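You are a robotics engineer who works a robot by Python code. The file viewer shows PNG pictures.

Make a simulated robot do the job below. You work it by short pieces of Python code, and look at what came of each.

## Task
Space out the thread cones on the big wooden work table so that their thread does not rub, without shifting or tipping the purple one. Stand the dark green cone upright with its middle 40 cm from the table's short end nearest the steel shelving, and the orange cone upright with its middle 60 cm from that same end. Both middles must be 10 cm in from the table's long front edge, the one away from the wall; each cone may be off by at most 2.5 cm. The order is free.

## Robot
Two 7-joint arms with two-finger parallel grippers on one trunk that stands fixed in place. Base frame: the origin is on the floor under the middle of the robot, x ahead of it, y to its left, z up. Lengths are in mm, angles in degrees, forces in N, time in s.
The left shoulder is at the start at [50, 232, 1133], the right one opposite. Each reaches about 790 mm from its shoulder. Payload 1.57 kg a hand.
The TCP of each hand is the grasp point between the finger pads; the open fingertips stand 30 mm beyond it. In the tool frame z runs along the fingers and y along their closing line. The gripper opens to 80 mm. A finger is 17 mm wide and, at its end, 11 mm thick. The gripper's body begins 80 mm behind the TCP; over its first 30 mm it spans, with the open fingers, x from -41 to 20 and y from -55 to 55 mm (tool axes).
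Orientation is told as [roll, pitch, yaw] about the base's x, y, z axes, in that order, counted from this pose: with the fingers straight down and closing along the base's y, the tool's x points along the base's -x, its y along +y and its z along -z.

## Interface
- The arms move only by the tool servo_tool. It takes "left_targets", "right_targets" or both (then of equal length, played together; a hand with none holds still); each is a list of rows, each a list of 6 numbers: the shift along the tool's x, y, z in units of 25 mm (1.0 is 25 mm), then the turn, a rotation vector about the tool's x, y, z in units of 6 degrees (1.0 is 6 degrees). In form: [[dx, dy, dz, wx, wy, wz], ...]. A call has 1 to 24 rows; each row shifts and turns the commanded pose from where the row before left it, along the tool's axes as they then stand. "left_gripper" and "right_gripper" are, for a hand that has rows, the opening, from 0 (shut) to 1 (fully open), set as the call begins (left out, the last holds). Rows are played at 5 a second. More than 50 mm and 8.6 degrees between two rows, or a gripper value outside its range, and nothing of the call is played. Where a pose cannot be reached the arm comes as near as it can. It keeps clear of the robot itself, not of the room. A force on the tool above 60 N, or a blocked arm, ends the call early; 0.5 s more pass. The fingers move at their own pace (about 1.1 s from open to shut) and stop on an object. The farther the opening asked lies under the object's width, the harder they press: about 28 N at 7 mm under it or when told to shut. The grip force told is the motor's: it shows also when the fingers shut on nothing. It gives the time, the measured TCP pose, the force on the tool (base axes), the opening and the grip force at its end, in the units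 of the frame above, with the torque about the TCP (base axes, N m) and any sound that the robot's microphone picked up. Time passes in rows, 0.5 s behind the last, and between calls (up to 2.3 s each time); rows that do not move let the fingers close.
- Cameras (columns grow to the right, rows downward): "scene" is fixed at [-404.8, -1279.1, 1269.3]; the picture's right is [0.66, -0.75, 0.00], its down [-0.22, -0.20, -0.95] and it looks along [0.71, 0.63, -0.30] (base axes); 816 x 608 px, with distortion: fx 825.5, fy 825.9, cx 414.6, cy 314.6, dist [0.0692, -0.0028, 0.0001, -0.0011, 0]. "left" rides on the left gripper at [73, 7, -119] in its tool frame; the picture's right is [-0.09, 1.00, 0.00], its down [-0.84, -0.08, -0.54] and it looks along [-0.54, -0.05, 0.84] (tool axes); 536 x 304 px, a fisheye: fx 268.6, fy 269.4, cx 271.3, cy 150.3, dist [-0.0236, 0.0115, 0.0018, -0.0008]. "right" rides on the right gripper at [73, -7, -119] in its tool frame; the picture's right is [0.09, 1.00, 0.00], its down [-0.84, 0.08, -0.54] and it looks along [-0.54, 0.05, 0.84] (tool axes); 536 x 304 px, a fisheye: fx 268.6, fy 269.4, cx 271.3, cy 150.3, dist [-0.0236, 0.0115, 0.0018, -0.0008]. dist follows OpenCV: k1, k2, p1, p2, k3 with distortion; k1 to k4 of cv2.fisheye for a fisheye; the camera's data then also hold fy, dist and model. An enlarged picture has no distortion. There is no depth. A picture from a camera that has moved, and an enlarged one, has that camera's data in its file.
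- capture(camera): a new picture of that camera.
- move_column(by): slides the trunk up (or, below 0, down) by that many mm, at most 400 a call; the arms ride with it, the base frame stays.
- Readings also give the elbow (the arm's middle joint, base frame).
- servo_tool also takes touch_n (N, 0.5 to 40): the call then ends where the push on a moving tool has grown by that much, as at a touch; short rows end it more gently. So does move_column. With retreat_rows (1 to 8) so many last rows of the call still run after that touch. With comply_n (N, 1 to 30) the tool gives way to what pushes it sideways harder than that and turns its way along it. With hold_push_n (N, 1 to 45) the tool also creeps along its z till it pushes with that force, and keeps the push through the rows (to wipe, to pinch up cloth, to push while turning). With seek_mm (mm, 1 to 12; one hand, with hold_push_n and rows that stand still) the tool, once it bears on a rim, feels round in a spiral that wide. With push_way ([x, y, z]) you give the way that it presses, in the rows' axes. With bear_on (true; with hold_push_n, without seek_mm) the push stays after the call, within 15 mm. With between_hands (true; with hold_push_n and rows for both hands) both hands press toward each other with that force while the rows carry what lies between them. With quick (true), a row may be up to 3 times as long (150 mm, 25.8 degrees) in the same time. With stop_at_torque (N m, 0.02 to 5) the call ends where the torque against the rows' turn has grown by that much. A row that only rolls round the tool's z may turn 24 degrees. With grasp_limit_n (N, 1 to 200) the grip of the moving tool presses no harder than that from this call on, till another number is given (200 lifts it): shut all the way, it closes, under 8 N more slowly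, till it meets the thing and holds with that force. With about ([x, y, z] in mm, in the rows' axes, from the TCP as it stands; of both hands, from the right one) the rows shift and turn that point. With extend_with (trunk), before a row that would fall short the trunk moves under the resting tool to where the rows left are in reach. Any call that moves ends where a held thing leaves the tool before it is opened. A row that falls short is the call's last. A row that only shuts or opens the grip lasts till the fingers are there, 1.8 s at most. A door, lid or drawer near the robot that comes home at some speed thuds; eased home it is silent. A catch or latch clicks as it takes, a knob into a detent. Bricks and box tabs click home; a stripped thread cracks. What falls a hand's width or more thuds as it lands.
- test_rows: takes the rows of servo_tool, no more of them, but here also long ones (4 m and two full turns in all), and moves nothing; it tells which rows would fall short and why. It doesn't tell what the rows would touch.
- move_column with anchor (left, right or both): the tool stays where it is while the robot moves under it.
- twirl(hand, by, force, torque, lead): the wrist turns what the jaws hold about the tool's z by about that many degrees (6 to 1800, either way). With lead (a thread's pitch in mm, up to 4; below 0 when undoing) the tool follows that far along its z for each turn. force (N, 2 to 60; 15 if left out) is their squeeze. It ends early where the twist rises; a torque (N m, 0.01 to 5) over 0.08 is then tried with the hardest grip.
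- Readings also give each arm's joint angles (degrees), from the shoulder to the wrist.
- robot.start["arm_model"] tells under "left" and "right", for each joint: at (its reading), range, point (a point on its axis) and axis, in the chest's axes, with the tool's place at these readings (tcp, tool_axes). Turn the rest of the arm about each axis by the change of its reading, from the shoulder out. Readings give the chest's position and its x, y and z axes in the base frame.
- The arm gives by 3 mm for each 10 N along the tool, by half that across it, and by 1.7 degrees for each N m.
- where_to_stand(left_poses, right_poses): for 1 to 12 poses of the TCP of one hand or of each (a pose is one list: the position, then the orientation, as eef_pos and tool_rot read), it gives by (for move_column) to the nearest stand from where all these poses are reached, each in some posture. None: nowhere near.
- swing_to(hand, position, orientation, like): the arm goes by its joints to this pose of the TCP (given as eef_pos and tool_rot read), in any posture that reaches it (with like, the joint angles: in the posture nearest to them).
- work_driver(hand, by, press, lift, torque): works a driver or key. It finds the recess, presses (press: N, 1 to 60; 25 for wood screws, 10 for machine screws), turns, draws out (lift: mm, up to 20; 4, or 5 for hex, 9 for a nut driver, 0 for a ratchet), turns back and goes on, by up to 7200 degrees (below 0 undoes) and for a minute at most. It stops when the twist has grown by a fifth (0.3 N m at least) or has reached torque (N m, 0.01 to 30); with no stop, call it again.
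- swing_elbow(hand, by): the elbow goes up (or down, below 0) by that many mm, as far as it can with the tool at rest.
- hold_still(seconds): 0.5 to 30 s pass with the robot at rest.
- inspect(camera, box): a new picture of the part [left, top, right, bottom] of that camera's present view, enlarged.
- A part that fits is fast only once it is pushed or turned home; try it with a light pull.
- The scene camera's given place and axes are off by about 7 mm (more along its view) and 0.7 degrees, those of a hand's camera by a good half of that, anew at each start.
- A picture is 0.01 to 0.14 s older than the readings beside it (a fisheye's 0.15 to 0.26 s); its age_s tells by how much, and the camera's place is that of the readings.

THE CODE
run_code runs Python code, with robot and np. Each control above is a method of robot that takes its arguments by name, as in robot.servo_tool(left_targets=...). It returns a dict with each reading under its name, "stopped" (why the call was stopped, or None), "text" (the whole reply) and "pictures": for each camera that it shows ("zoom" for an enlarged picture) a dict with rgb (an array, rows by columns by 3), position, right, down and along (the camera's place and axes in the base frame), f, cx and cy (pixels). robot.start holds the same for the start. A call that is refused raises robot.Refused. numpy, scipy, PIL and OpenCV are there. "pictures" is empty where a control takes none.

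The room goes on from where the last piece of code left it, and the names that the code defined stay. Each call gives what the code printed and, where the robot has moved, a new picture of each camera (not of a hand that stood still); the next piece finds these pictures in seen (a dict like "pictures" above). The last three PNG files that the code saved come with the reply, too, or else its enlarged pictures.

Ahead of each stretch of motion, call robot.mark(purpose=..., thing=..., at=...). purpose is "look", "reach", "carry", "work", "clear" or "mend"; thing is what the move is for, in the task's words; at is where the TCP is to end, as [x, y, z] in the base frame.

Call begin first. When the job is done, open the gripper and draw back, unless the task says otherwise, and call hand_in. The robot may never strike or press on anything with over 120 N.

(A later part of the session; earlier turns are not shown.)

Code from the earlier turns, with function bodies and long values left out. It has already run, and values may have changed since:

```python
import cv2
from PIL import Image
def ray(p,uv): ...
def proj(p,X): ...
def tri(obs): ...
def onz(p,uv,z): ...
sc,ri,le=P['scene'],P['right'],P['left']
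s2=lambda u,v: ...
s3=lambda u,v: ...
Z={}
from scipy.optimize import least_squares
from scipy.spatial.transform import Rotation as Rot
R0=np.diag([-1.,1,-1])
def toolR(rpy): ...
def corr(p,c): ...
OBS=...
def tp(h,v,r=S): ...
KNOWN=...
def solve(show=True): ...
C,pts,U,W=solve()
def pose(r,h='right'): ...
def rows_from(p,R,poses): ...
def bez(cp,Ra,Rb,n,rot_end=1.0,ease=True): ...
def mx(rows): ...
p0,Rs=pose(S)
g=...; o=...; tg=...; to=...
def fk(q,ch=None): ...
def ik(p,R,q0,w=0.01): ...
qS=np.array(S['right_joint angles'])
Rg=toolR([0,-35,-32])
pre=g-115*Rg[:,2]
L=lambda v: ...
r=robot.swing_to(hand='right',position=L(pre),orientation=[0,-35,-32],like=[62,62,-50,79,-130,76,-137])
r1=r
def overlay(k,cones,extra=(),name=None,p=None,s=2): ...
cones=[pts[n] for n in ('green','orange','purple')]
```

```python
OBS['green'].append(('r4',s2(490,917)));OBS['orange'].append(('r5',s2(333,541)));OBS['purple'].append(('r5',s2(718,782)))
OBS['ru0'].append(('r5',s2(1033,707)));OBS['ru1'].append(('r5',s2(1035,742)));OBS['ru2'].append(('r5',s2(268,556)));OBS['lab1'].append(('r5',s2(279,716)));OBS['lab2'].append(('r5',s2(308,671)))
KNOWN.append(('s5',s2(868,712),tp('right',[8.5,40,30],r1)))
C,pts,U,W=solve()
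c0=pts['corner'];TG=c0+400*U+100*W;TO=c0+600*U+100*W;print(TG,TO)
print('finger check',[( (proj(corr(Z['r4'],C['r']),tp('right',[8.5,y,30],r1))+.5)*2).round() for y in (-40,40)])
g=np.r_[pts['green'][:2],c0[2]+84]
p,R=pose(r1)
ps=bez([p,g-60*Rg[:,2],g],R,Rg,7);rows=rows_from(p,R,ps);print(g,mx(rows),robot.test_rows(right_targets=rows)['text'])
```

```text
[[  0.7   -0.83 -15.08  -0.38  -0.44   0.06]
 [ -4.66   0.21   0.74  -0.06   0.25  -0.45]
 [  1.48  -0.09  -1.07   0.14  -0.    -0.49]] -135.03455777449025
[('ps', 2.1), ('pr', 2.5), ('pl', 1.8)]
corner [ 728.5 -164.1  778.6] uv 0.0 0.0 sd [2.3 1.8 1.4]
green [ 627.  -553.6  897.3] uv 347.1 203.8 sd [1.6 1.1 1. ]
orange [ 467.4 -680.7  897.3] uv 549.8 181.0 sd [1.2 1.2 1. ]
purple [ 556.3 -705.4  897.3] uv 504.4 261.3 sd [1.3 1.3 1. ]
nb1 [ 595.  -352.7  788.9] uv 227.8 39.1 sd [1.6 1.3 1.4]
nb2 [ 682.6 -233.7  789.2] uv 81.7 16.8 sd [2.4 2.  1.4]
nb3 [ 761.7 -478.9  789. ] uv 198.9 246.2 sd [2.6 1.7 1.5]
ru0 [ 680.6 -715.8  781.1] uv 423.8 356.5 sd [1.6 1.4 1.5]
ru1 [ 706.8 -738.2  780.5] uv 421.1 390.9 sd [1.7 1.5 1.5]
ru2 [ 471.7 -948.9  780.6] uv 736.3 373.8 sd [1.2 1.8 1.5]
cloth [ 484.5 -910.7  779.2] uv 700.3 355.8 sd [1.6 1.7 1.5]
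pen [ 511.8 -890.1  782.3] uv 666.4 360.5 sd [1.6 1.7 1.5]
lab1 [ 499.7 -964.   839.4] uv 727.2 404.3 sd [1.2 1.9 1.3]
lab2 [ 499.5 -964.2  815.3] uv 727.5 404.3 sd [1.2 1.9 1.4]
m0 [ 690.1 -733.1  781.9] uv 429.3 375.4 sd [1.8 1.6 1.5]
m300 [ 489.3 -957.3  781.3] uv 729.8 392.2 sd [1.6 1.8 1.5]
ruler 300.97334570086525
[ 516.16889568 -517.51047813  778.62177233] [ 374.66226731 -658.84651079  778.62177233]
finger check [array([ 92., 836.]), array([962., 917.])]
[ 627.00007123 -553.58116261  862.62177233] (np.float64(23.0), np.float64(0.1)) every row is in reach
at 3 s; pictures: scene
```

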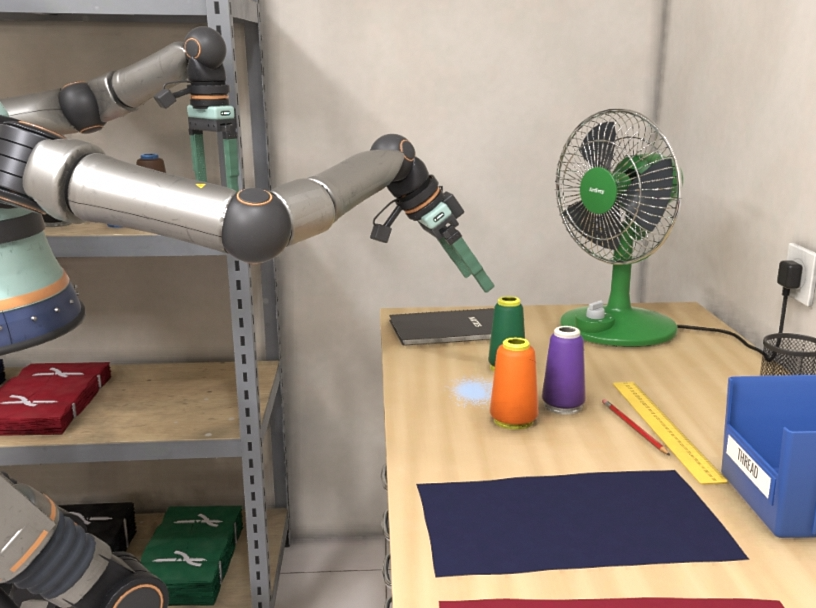

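```python
def brief(r): print({k:r[k] for k in r if k.startswith('right') or k in('stopped','clock','chest position') or 'sound' in k})
robot.mark(purpose='reach',thing='dark green cone',at=L(g))
r=robot.servo_tool(right_targets=rows);brief(r)
if r['stopped'] is None and np.linalg.norm(pose(r)[0]-g)<5:
    r=robot.servo_tool(right_targets=[[0]*6],right_gripper=0,grasp_limit_n=18);print(r['text'])
```

```text
{'stopped': None, 'clock': 4.8, 'right_eef_pos': [626.3, -554.2, 863.5], 'right_tool_rot': [0.0, -34.9, -32.1], 'right_ft_force': [-0.4, -0.4, -0.1], 'right_wrist_torque': [-0.01, -0.02, -0.01], 'right_gripper_width': 79.9, 'right_grip_force': 0.0, 'right_joint angles': [63.1, 47.5, -53.0, 46.4, -130.8, 58.0, -149.7], 'right_elbow': [242.5, -437.6, 1048.5], "right joints allow a turn about the tool's z of": [340.0, -20.0], 'chest position': [-0.9, 0.1, 1133.3]}
clock: 7.6
left_eef_pos: [430.4, -63.6, 1065.9]
left_tool_rot: [0.0, -0.1, 0.0]
left_ft_force: [0.6, 0.1, -0.3]
left_mean force: [0.06, 0.04, -0.06]
left_wrist_torque: [0.05, -0.04, 0.0]
left_gripper_width: 80.0
left_grip_force: 0.0
left_joint angles: [96.7, -5.3, -69.4, 67.7, 88.7, -111.0, 74.0]
left_elbow: [341.3, 182.7, 1174.0]
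right_eef_pos: [626.2, -554.1, 863.8]
right_tool_rot: [-0.1, -34.9, -32.0]
right_ft_force: [0.0, -0.7, -0.4]
right_mean force: [0.08, 0.05, 0.08]
right_wrist_torque: [0.01, -0.01, -0.01]
right_gripper_width: 0.0
right_grip_force: 20.7
right_joint angles: [63.1, 47.5, -53.0, 46.4, -130.8, 58.0, -149.7]
right_elbow: [243.4, -437.8, 1049.1]
right joints allow a turn about the tool's z of: [340.0, -20.0]
trunk travel left (down, up): [-301.0, 141.0]
chest position: [-1.0, 0.3, 1133.4]
chest axes: [[1.0, 0.0, 0.0], [0.0, 1.0, 0.0], [0.0, 0.0, 1.0]]
at 8 s; pictures: scene, right
```

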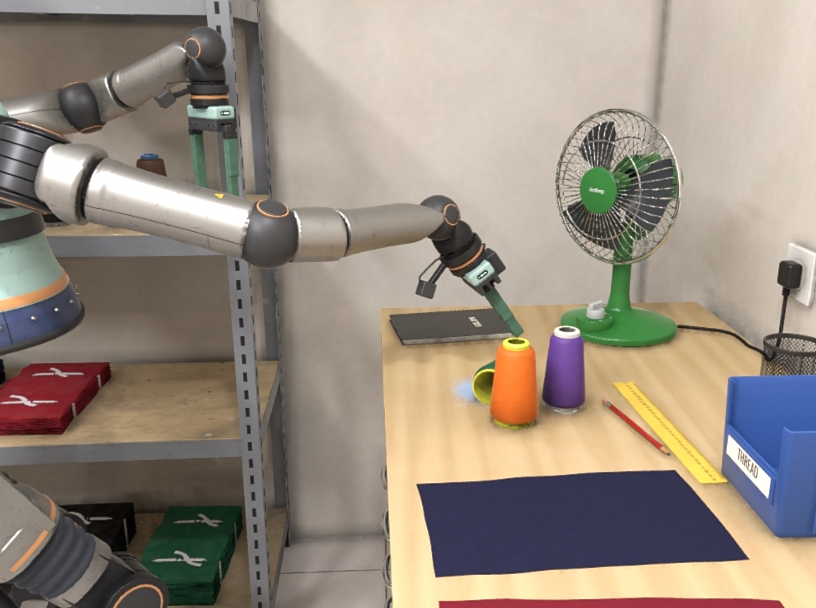

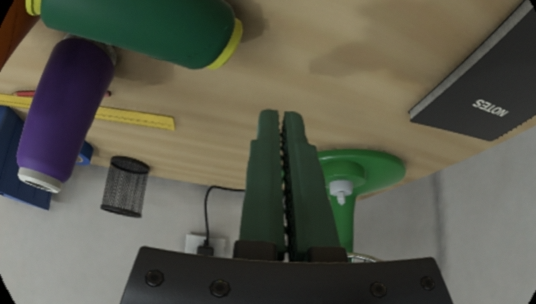

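```python
r2=r
old=dict(seen)
a=robot.capture(camera='right');b=robot.inspect(camera='scene',box=[400,270,620,450])
print(a['text'],b['text'])
Image.fromarray(old['right']['rgb']).resize((1608,912),Image.BICUBIC).save('a_old.png')
Image.fromarray(a['pictures']['right']['rgb']).resize((1608,912),Image.BICUBIC).save('a.png')
Image.fromarray(b['pictures']['zoom']['rgb']).resize((1632,1212),Image.BICUBIC).save('b.png')
```

```text
taken 3.37 times; it has an f, cx and cy of its own
at 8 s; pictures: a_old.png, a.png, b.png
```

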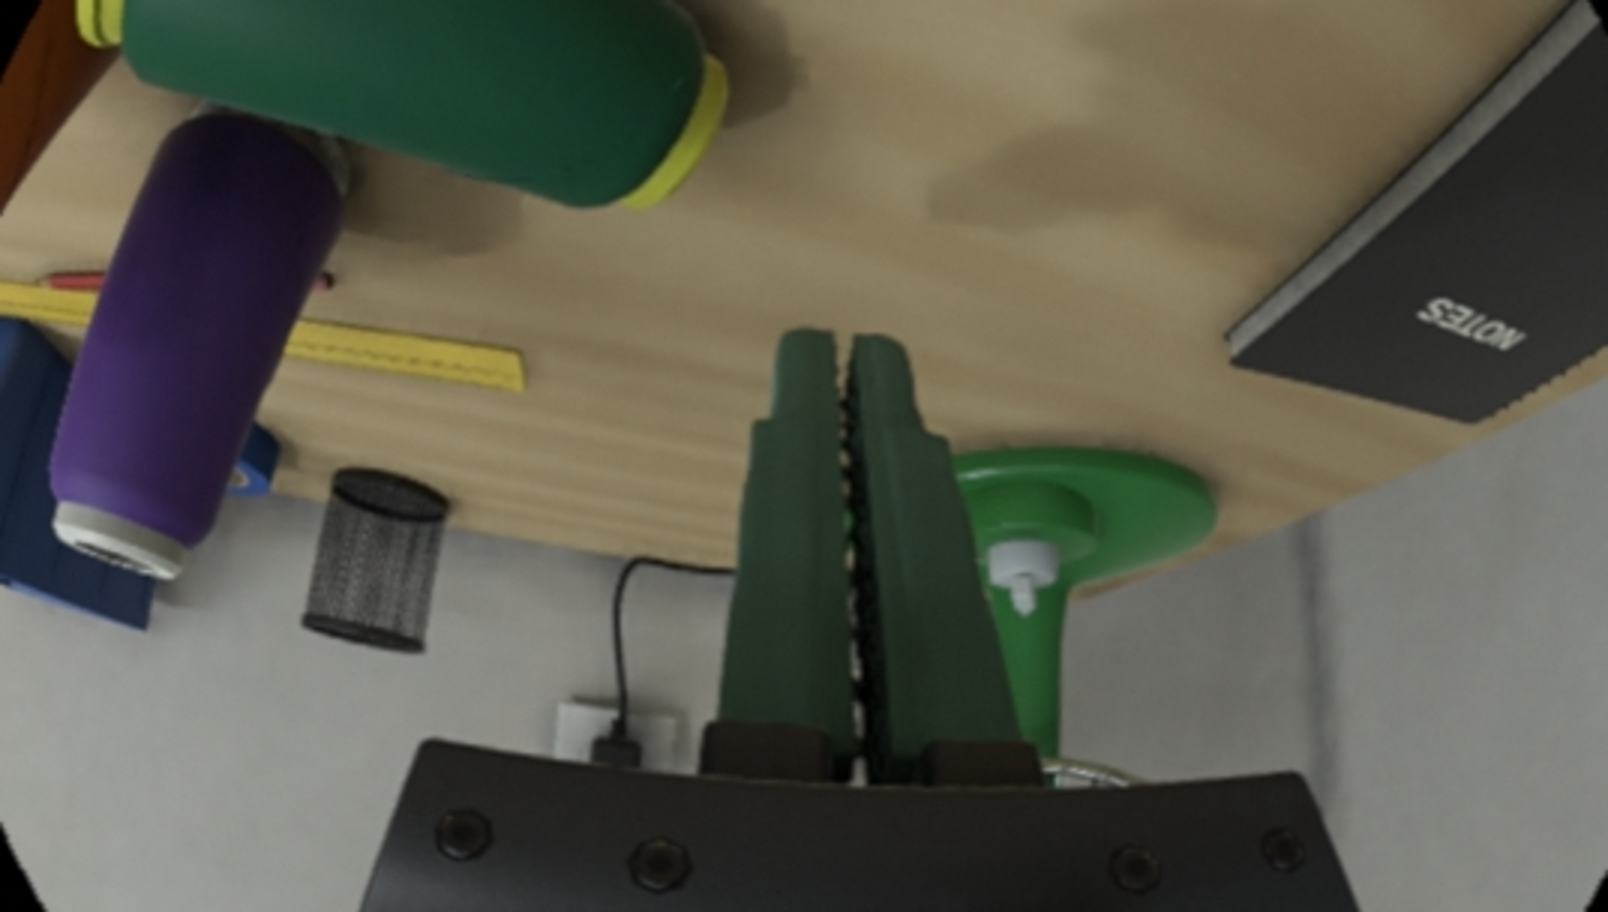

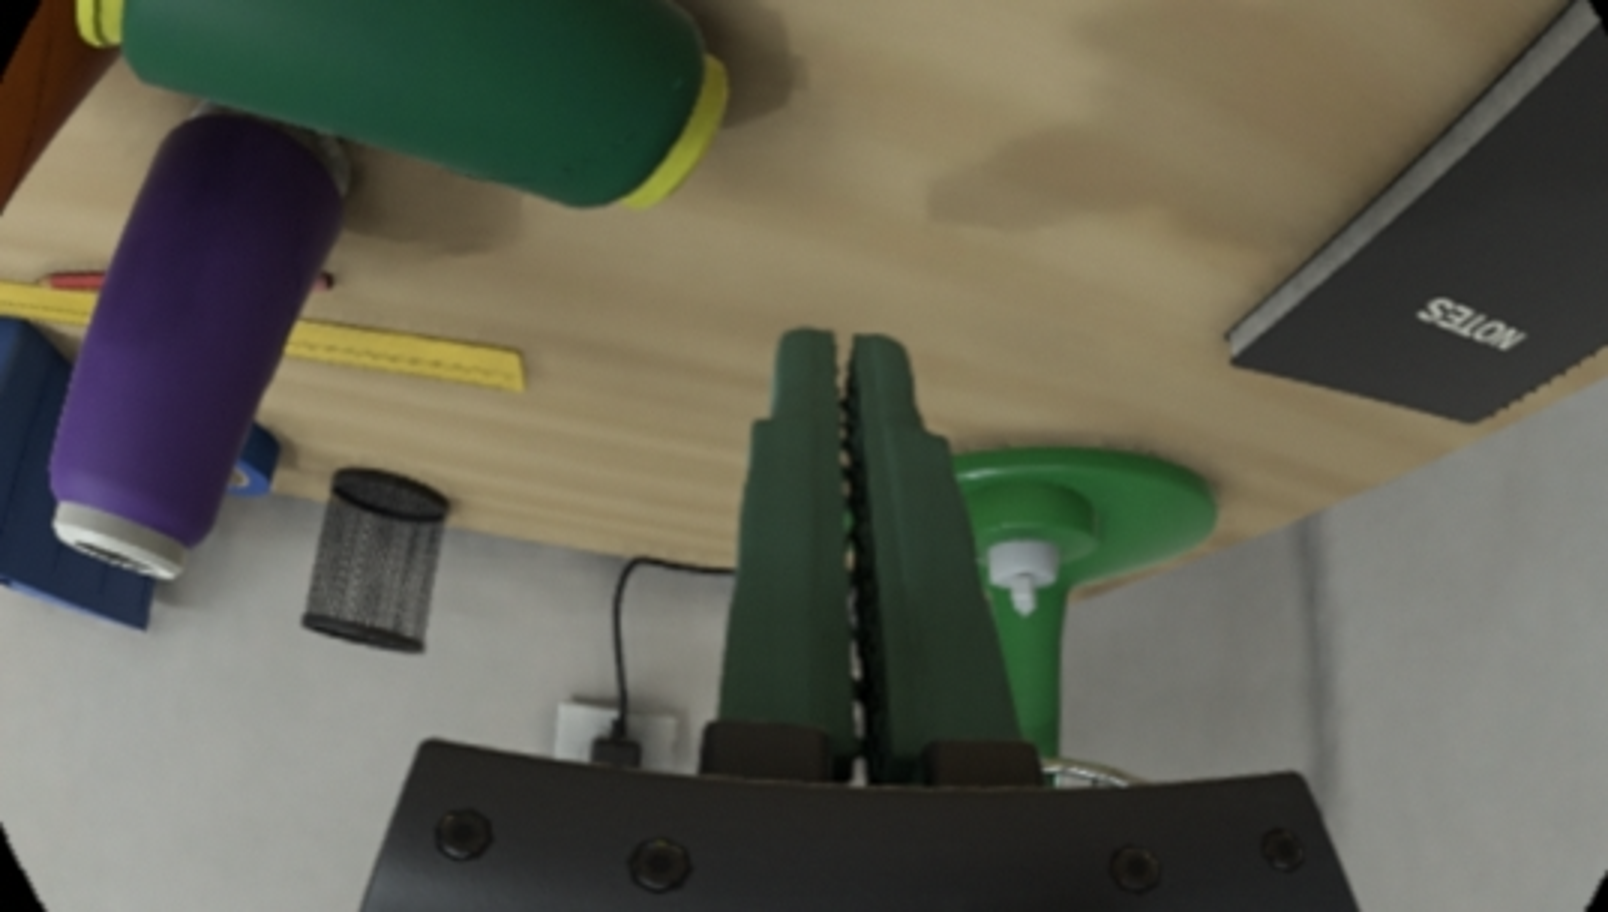

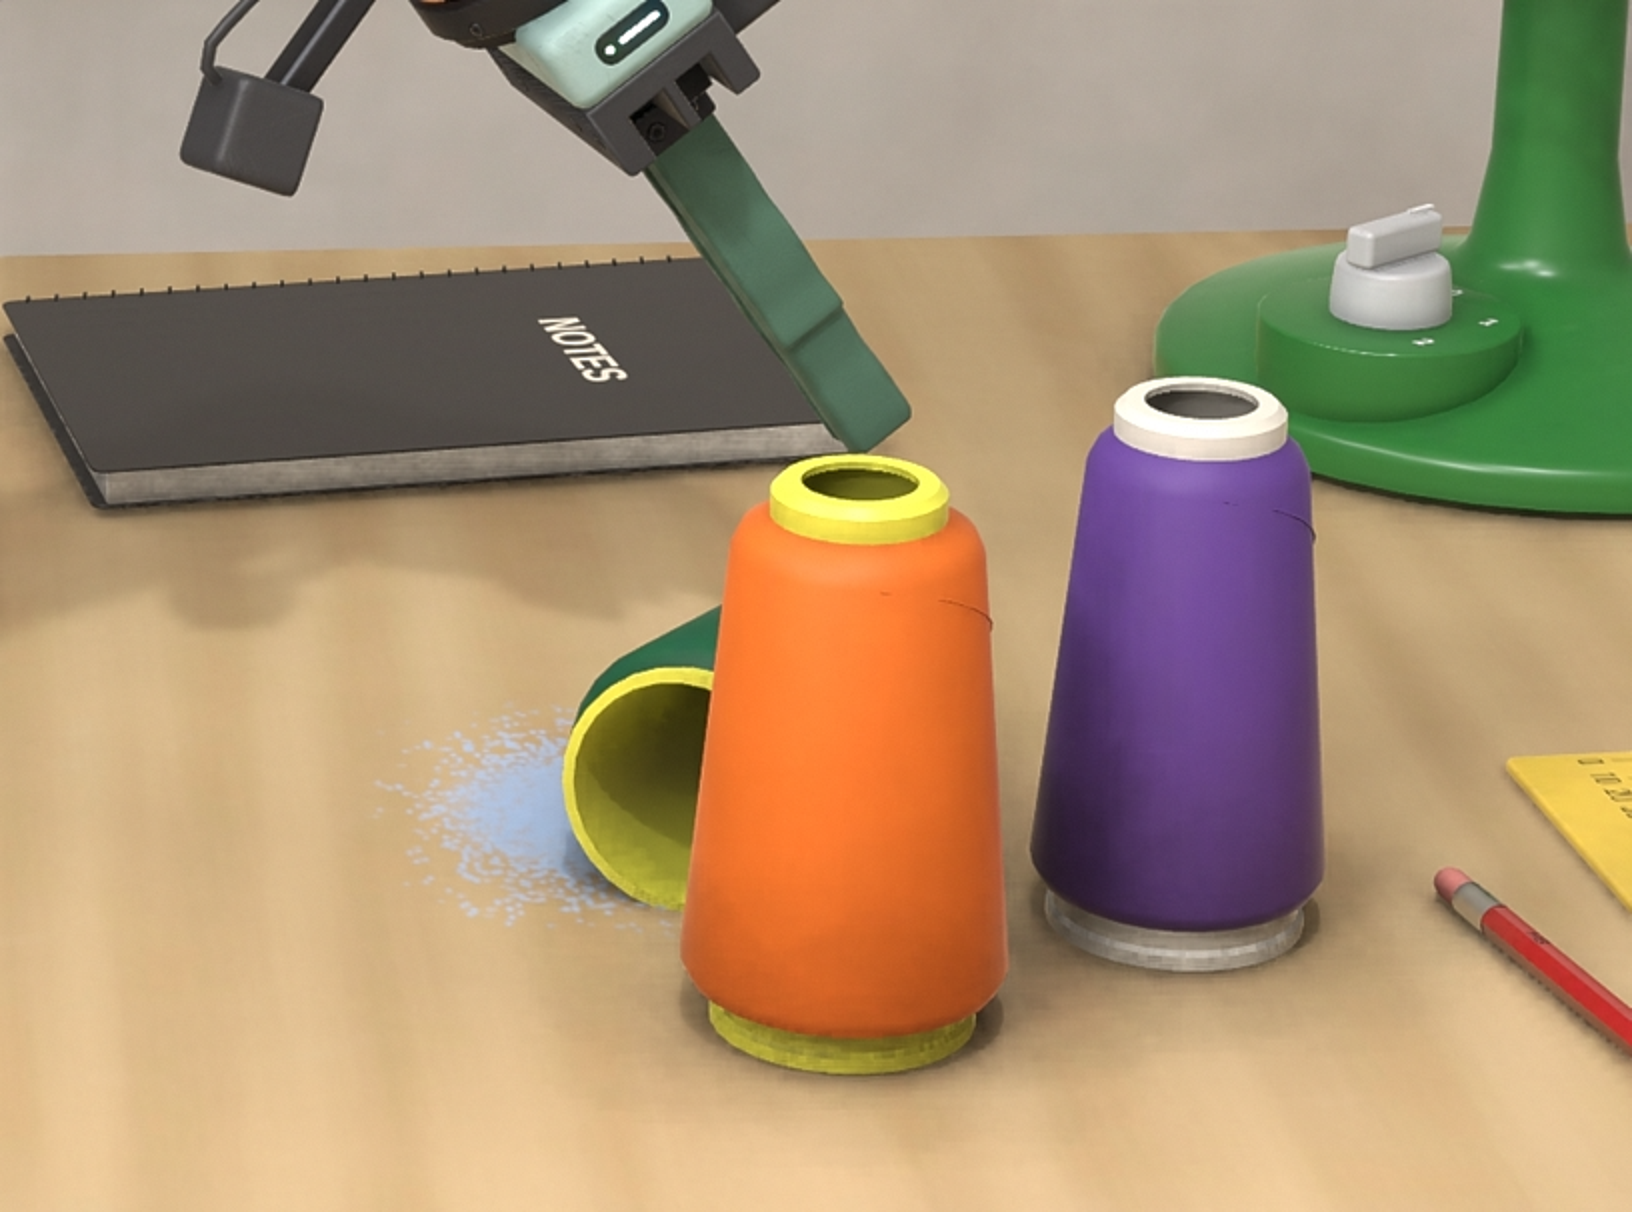

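```python
import os
print(sorted(f for f in os.listdir('.') if f.endswith('.png')))
print({k:p.get('age_s') for k,p in r2['pictures'].items()})
for k,p in r2['pictures'].items():
    Image.fromarray(p['rgb']).save('r2_'+k+'.png')
```

```text
['a.png', 'a_old.png', 'b.png', 'l1.png', 'l2.png', 'left0.png', 'r2.png', 'r3.png', 'r4.png', 'r5.png', 'right0.png', 's3.png', 's4.png', 's5.png', 'scene0.png']
{}
at 8 s; pictures: none, as the robot has not moved
```

```python
Z['s6']=robot.inspect(camera='scene',box=[440,280,640,440])['pictures']['zoom']
Z['r6']=robot.capture(camera='right')['pictures']['right']
Z['r7']=robot.inspect(camera='right',box=[100,0,270,110])['pictures']['zoom']
d=np.abs(Z['s6']['rgb'].astype(int)-Z['s1']['rgb'].astype(int)).clip(0,85)*3
Image.fromarray(d.astype(np.uint8)).save('diff.png')
# green profile from the standing pictures
q=corr(Z['r4'],C['r']);ax=pts['green']
for uv in [(325,290),(737,285),(323,500),(713,500),(322,700),(689,700),(322,790),(675,815),(356,860),(633,880),(365,188),(710,205)]:
    dd=ray(q,s2(*uv));o_=q['position'];t=((ax-o_)[:2]@dd[:2])/(dd[:2]@dd[:2]);X=o_+t*dd
    print(uv,np.linalg.norm((X-ax)[:2]).round(1),(X[2]-c0[2]).round(1))
q=corr(Z['s1'],C['s'])
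for uv in [(213,300),(234,112),(347,110),(249,82),(336,82),(220,335)]:
    dd=ray(q,uv);o_=q['position'];t=((ax-o_)[:2]@dd[:2])/(dd[:2]@dd[:2]);X=o_+t*dd
    print(uv,np.linalg.norm((X-ax)[:2]).round(1),(X[2]-c0[2]).round(1))
for j4 in (2,10,15,20,30,40):
    qq=np.array(r2['right_joint angles']);qq[3]=j4;a_,B,Ps=fk(qq);print(j4,np.linalg.norm(Ps[5]-Ps[1]).round(1))
Image.fromarray(Z['r7']['rgb']).resize((1072,1072),Image.BICUBIC).save('r7.png')
Image.fromarray(Z['s6']['rgb']).resize((1632,1212),Image.BICUBIC).save('s6.png')
```

```text
(325, 290) 30.8 17.7
(737, 285) 31.0 11.6
(323, 500) 27.4 56.2
(713, 500) 27.8 51.8
(322, 700) 24.4 89.2
(689, 700) 25.0 85.5
(322, 790) 23.1 103.1
(675, 815) 23.4 103.5
(356, 860) 17.8 112.6
(633, 880) 18.2 113.0
(365, 188) 26.7 -5.2
(710, 205) 26.9 -6.1
(213, 300) 30.9 14.8
(234, 112) 24.0 100.2
(347, 110) 23.5 102.7
(249, 82) 18.0 113.6
(336, 82) 18.5 114.8
(220, 335) 27.5 -1.4
2 580.1
10 580.8
15 579.8
20 577.6
30 570.1
40 558.2
at 8 s; pictures: diff.png, r7.png, s6.png
```

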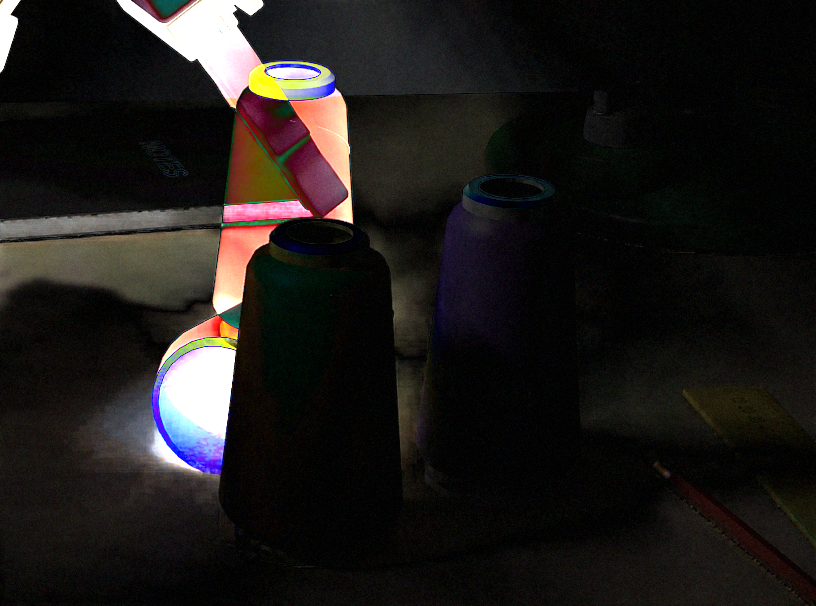

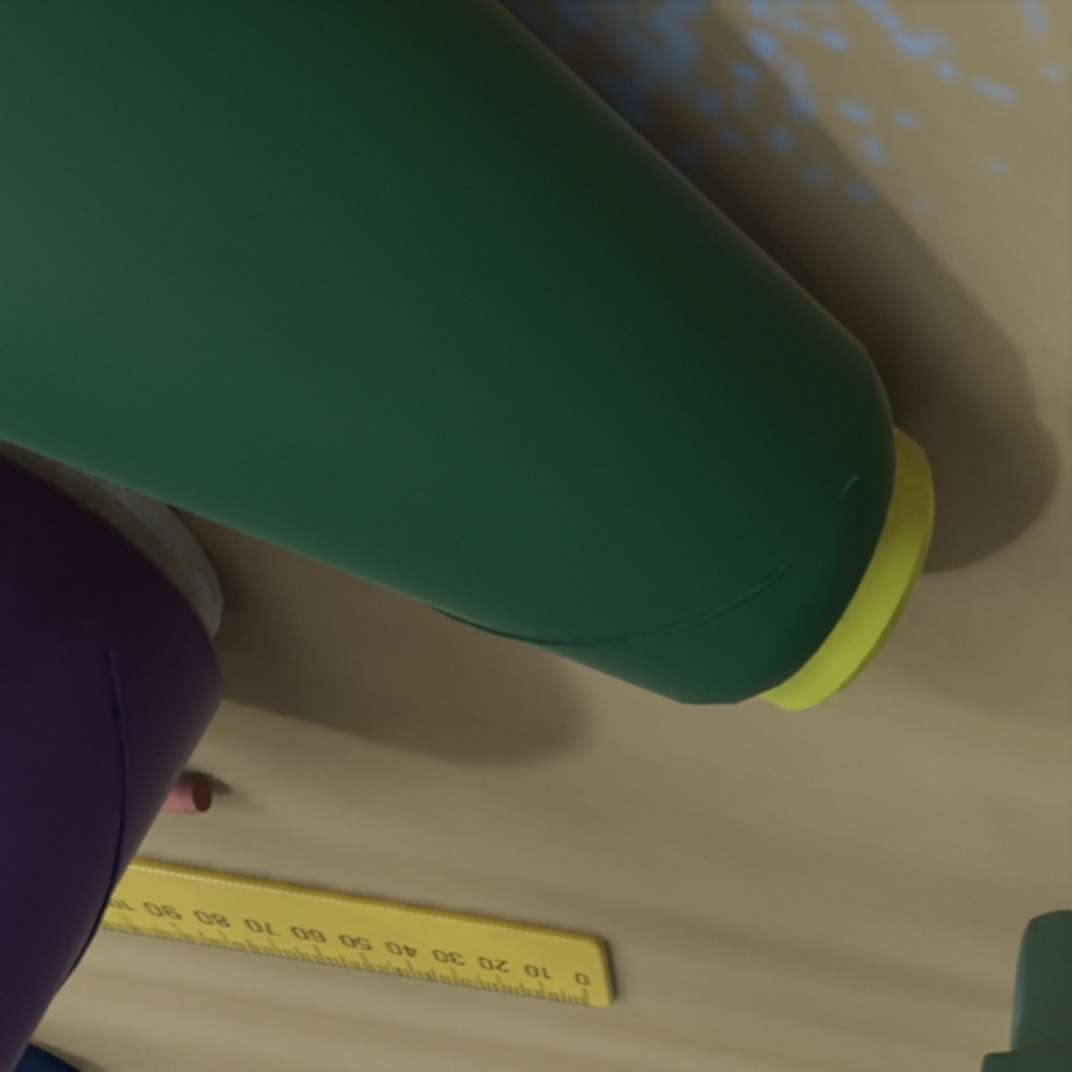

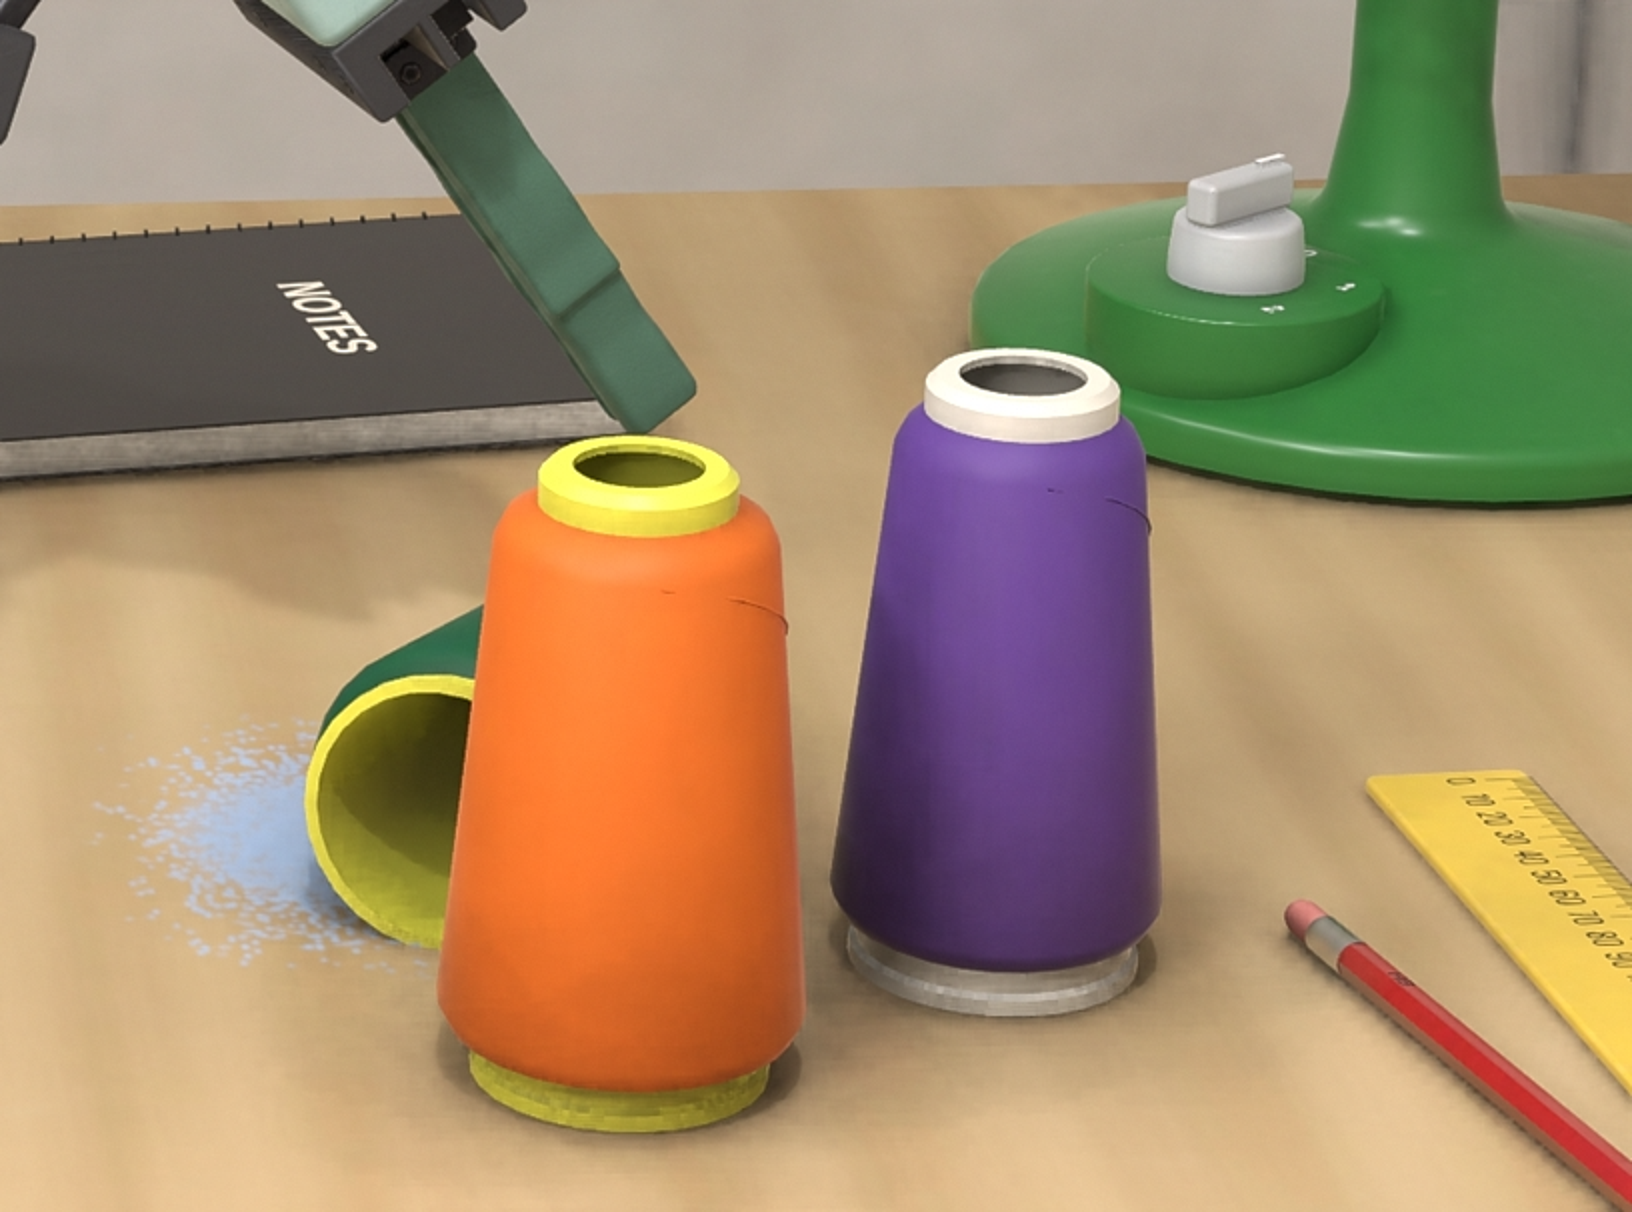

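```python
ZT=c0[2]
def rg(s): return 31-(s-14)*(31-23.4)/88
def frame(x):
    az,el=np.radians(x[3:5]);a=np.array([np.cos(az)*np.cos(el),np.sin(az)*np.cos(el),np.sin(el)])
    n=np.array([-np.sin(az),np.cos(az),0]);return x[:3],a,n,np.cross(a,n)
def fit_lying(sides,rings,x0):
    th=np.linspace(0,2*np.pi,720)
    SR=[(corr(Z[k],C[k[0]])['position'],ray(corr(Z[k],C[k[0]]),uv)) for k,uv in sides]
    RR=[(corr(Z[k],C[k[0]])['position'],ray(corr(Z[k],C[k[0]]),uv),s,rad) for k,uv,s,rad in rings]
    def f(x):
        F,a,n,b=frame(x);r=[]
        ss=np.linspace(5,110,211);ax=F+ss[:,None]*a
        for o,d in SR: r.append((np.linalg.norm(np.cross(ax-o,d),axis=1)-rg(ss)).min())
        for o,d,s,rad in RR:
            c=F+s*a;t=((c-o)@a)/(d@a);sign=np.sign(np.linalg.norm(o+t*d-c)-rad)
            X=c+rad*(np.cos(th)[:,None]*n+np.sin(th)[:,None]*b);r.append(sign*np.linalg.norm(np.cross(X-o,d),axis=1).min())
        r.append((x[4]+4.9)/.5);r.append((x[2]-ZT-32.1)/1)
        return np.array(r)
    s=least_squares(f,x0,diff_step=1e-4);print(s.x.round(1),s.fun.round(1));return s.x
sides=[('r7',s2(*u)) for u in [(0,440),(200,512),(420,597),(680,700),(498,0),(680,170),(860,342)]]+[('s6',s2(368,665)),('s6',s2(482,605)),('r6',s3(145,82))]
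rings=[('r7',s2(*u),116,18) for u in [(930,480),(925,565),(880,648),(800,709)]]+[('s6',s2(*u),0,27) for u in [(307,795),(335,715),(400,676),(460,678),(330,882),(400,943)]]
xl=fit_lying(sides,rings,np.array([495,-615,811,25,-4.9]))
F,a,n,b=frame(xl);print('foot',F.round(1),'mid',(F+55*a).round(1),'top',(F+118.7*a).round(1))
for nm in('orange','purple'): v=pts[nm]-F;v[2]=0;print(nm,(v@a).round(1),(v@n).round(1))
```

```text
[ 501.1 -615.3  804.6   17.2   -2.6] [ 1.2  0.4 -0.3 -0.9 -2.2 -1.8 -1.5 -1.9 -2.6  1.5  1.6 -6.2 -6.6  3.2
  2.5  0.5 -1.3 -2.1  4.7  5.5  4.7 -6.1]
foot [ 501.1 -615.3  804.6] mid [ 553.5 -599.1  802.2] top [ 614.3 -580.2  799.3]
orange -51.4 -52.5
purple 26.2 -102.4
at 8 s; pictures: none, as the robot has not moved
```

```python
x1=fit_lying([s for s in sides if s[0][0]=='r'],[s for s in rings if s[0][0]=='r'],np.array([500,-615,811,17,-4.9]))
x2=fit_lying([s for s in sides if s[0][0]=='s'],[s for s in rings if s[0][0]=='s'],np.array([500,-615,811,17,-4.9]))
def ov_lying(k,x,s=2,name=None,extra=()):
    p=Z[k];q=corr(p,C[k[0]]);im=cv2.resize(p['rgb'],None,fx=s,fy=s,interpolation=cv2.INTER_CUBIC)
    F,a,n,b=frame(x)
    for ss,rad in ((0,27),(14,31),(58,27.2),(102,23.4),(116,18)):
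        for t in np.linspace(0,2*np.pi,60):
            X=F+ss*a+rad*(np.cos(t)*n+np.sin(t)*b)
            if (X-q['position'])@q['along']<10: continue
            u=(proj(q,X)+.5)*s-.5
            cv2.circle(im,(int(u[0]),int(u[1])),1,(255,255,255),-1)
    for X in extra:
        u=(proj(q,X)+.5)*s-.5;cv2.circle(im,(int(u[0]),int(u[1])),3,(255,0,0),-1)
    Image.fromarray(im).save((name or k)+'.png')
ov_lying('r6',x1,3,extra=[pts[k] for k in('purple','ru0','ru1','nb3','nb1','pen')]);ov_lying('s6',x1);ov_lying('r7',x2,extra=[pts[k] for k in('ru0','ru1')])
print({k:Z[k].get('age_s') for k in('r6','r7','s6')})
```

```text
[ 491.5 -615.6  810.2   15.7   -5.1] [ 0.2 -0.4 -0.6 -0.6 -0.8 -0.4 -0.2 -0.3 -0.3  0.5  0.2 -0.3 -0.4 -0.6]
[ 481.3 -627.5  810.7   18.5   -5. ] [-0.8  0.1 -0.3  0.3  0.7  0.6  0.2  0.8 -0.2 -0. ]
{'r6': 0.191, 'r7': 0.191, 's6': 0.036}
at 8 s; pictures: r6.png, s6.png, r7.png
```

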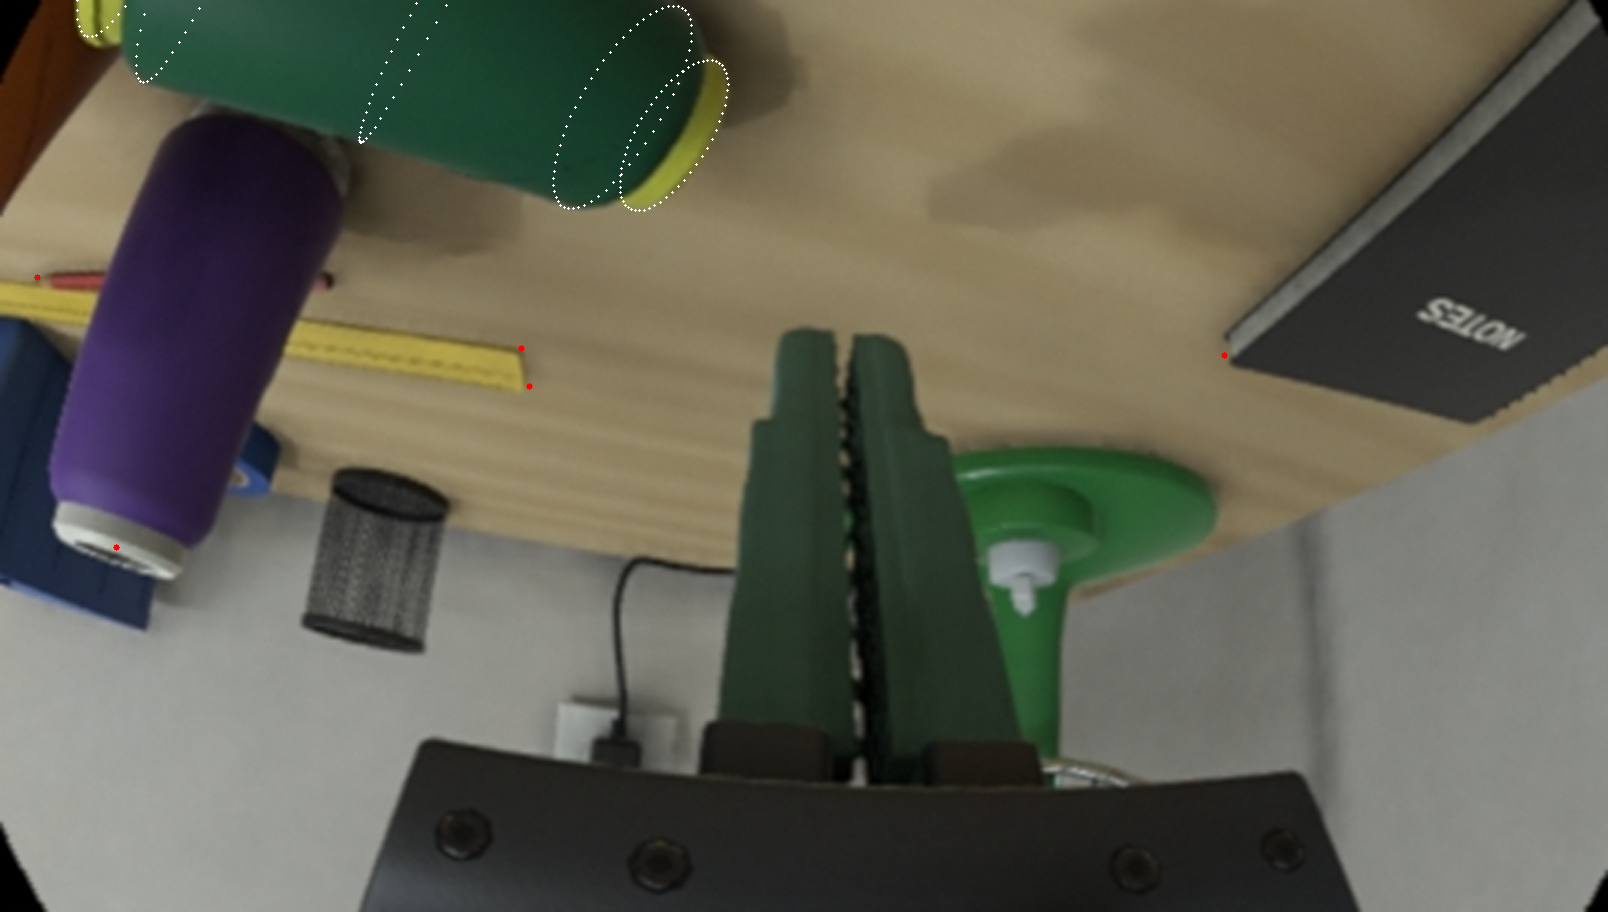

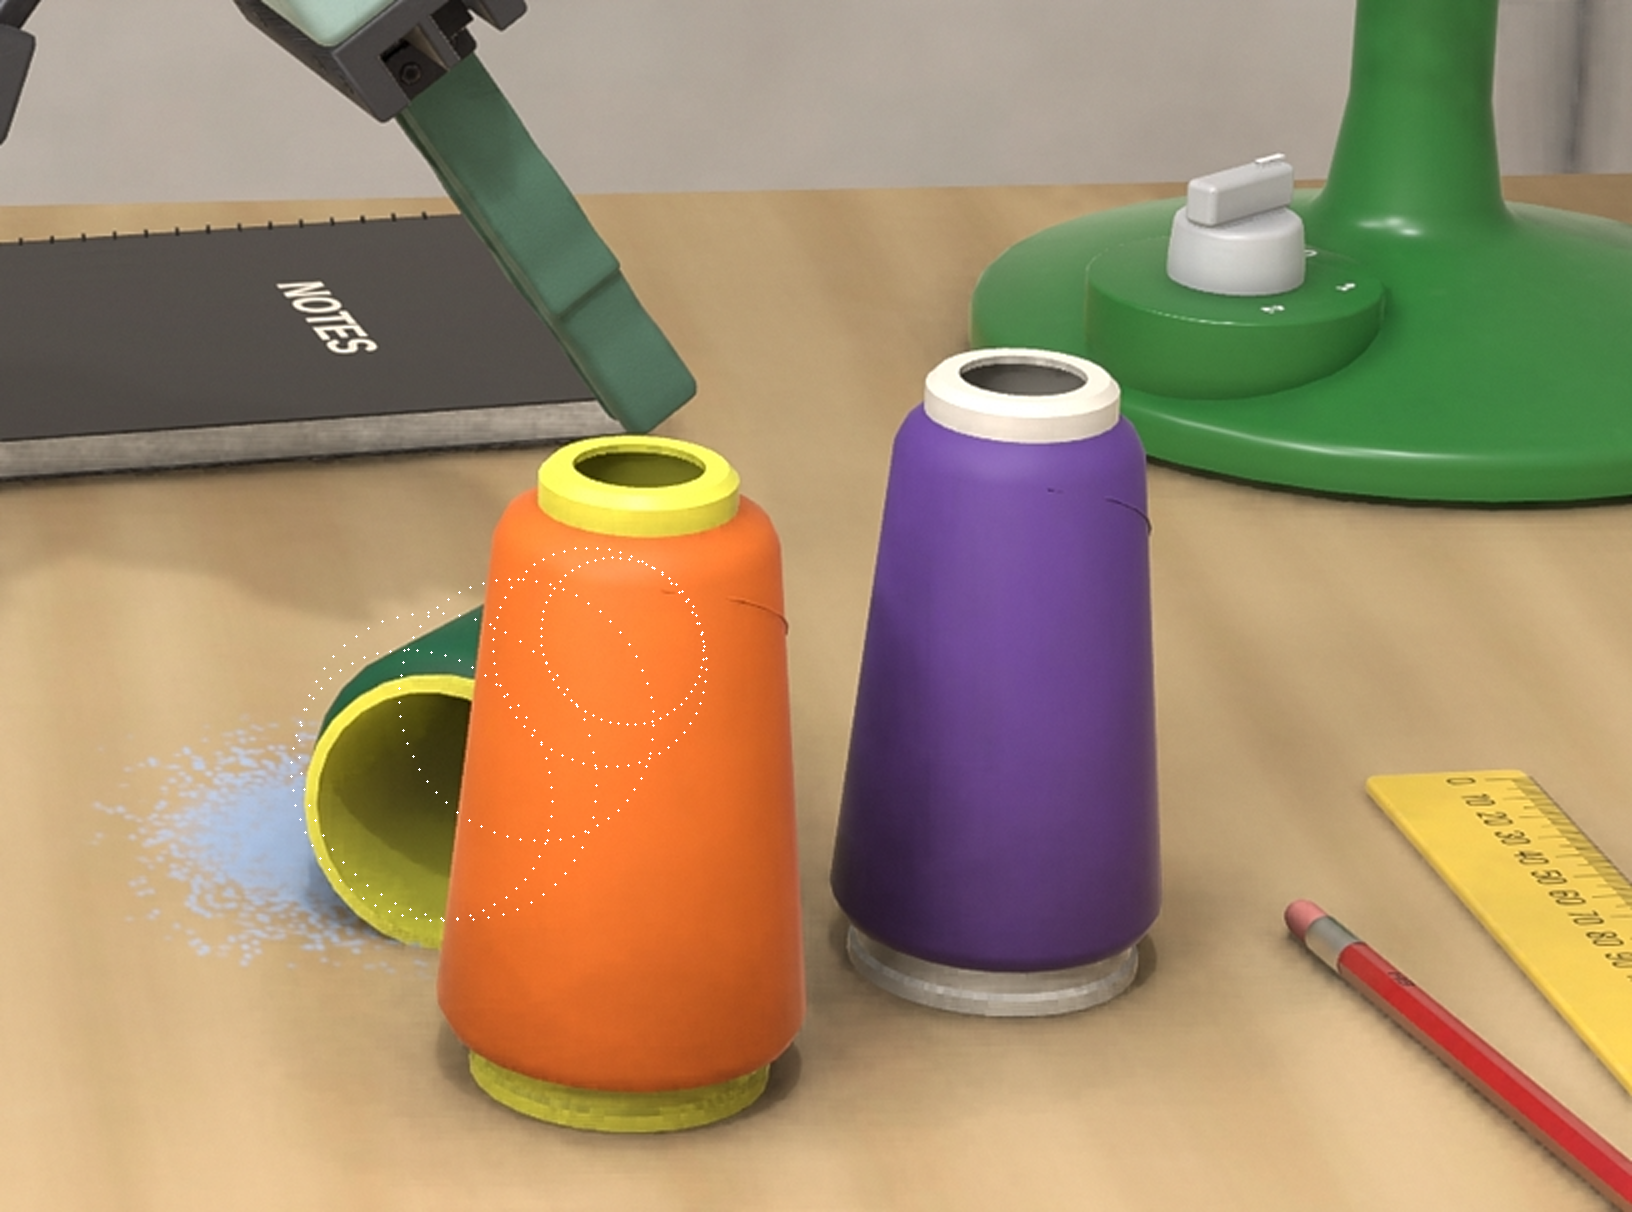

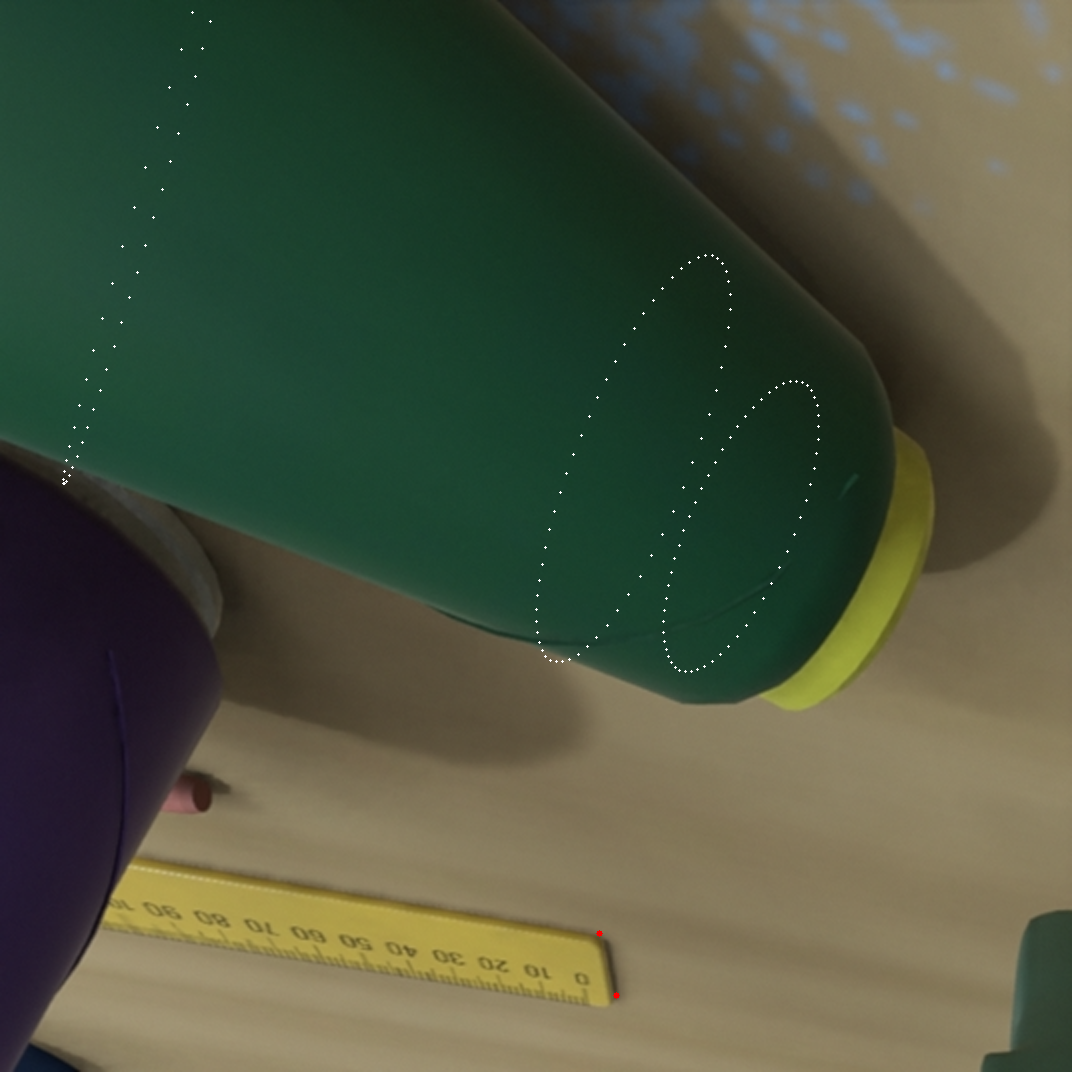

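```python
robot.mark(purpose='mend',thing='dark green cone',at=L(pose(r2)[0]))
r3=robot.hold_still(seconds=0.5);brief(r3)
Z['s7']=robot.inspect(camera='scene',box=[440,280,640,440])['pictures']['zoom']
Z['r8']=robot.capture(camera='right')['pictures']['right']
Z['r9']=robot.inspect(camera='right',box=[100,0,270,110])['pictures']['zoom']
ov_lying('r8',x1,3);ov_lying('s7',x2);ov_lying('r9',x1)
```

```text
{'stopped': None, 'clock': 8.1, 'right_eef_pos': [626.2, -554.1, 863.8], 'right_tool_rot': [-0.1, -34.9, -32.0], 'right_ft_force': [-0.1, 0.7, 0.0], 'right_mean force': [0.12, -0.04, -0.08], 'right_wrist_torque': [0.03, 0.02, 0.03], 'right_gripper_width': 0.0, 'right_grip_force': 22.4, 'right_joint angles': [63.1, 47.5, -53.0, 46.4, -130.8, 58.0, -149.7], 'right_elbow': [243.4, -437.8, 1049.1], 'chest position': [-1.0, 0.3, 1133.4]}
at 8 s; pictures: scene, r8.png, s7.png, r9.png
```

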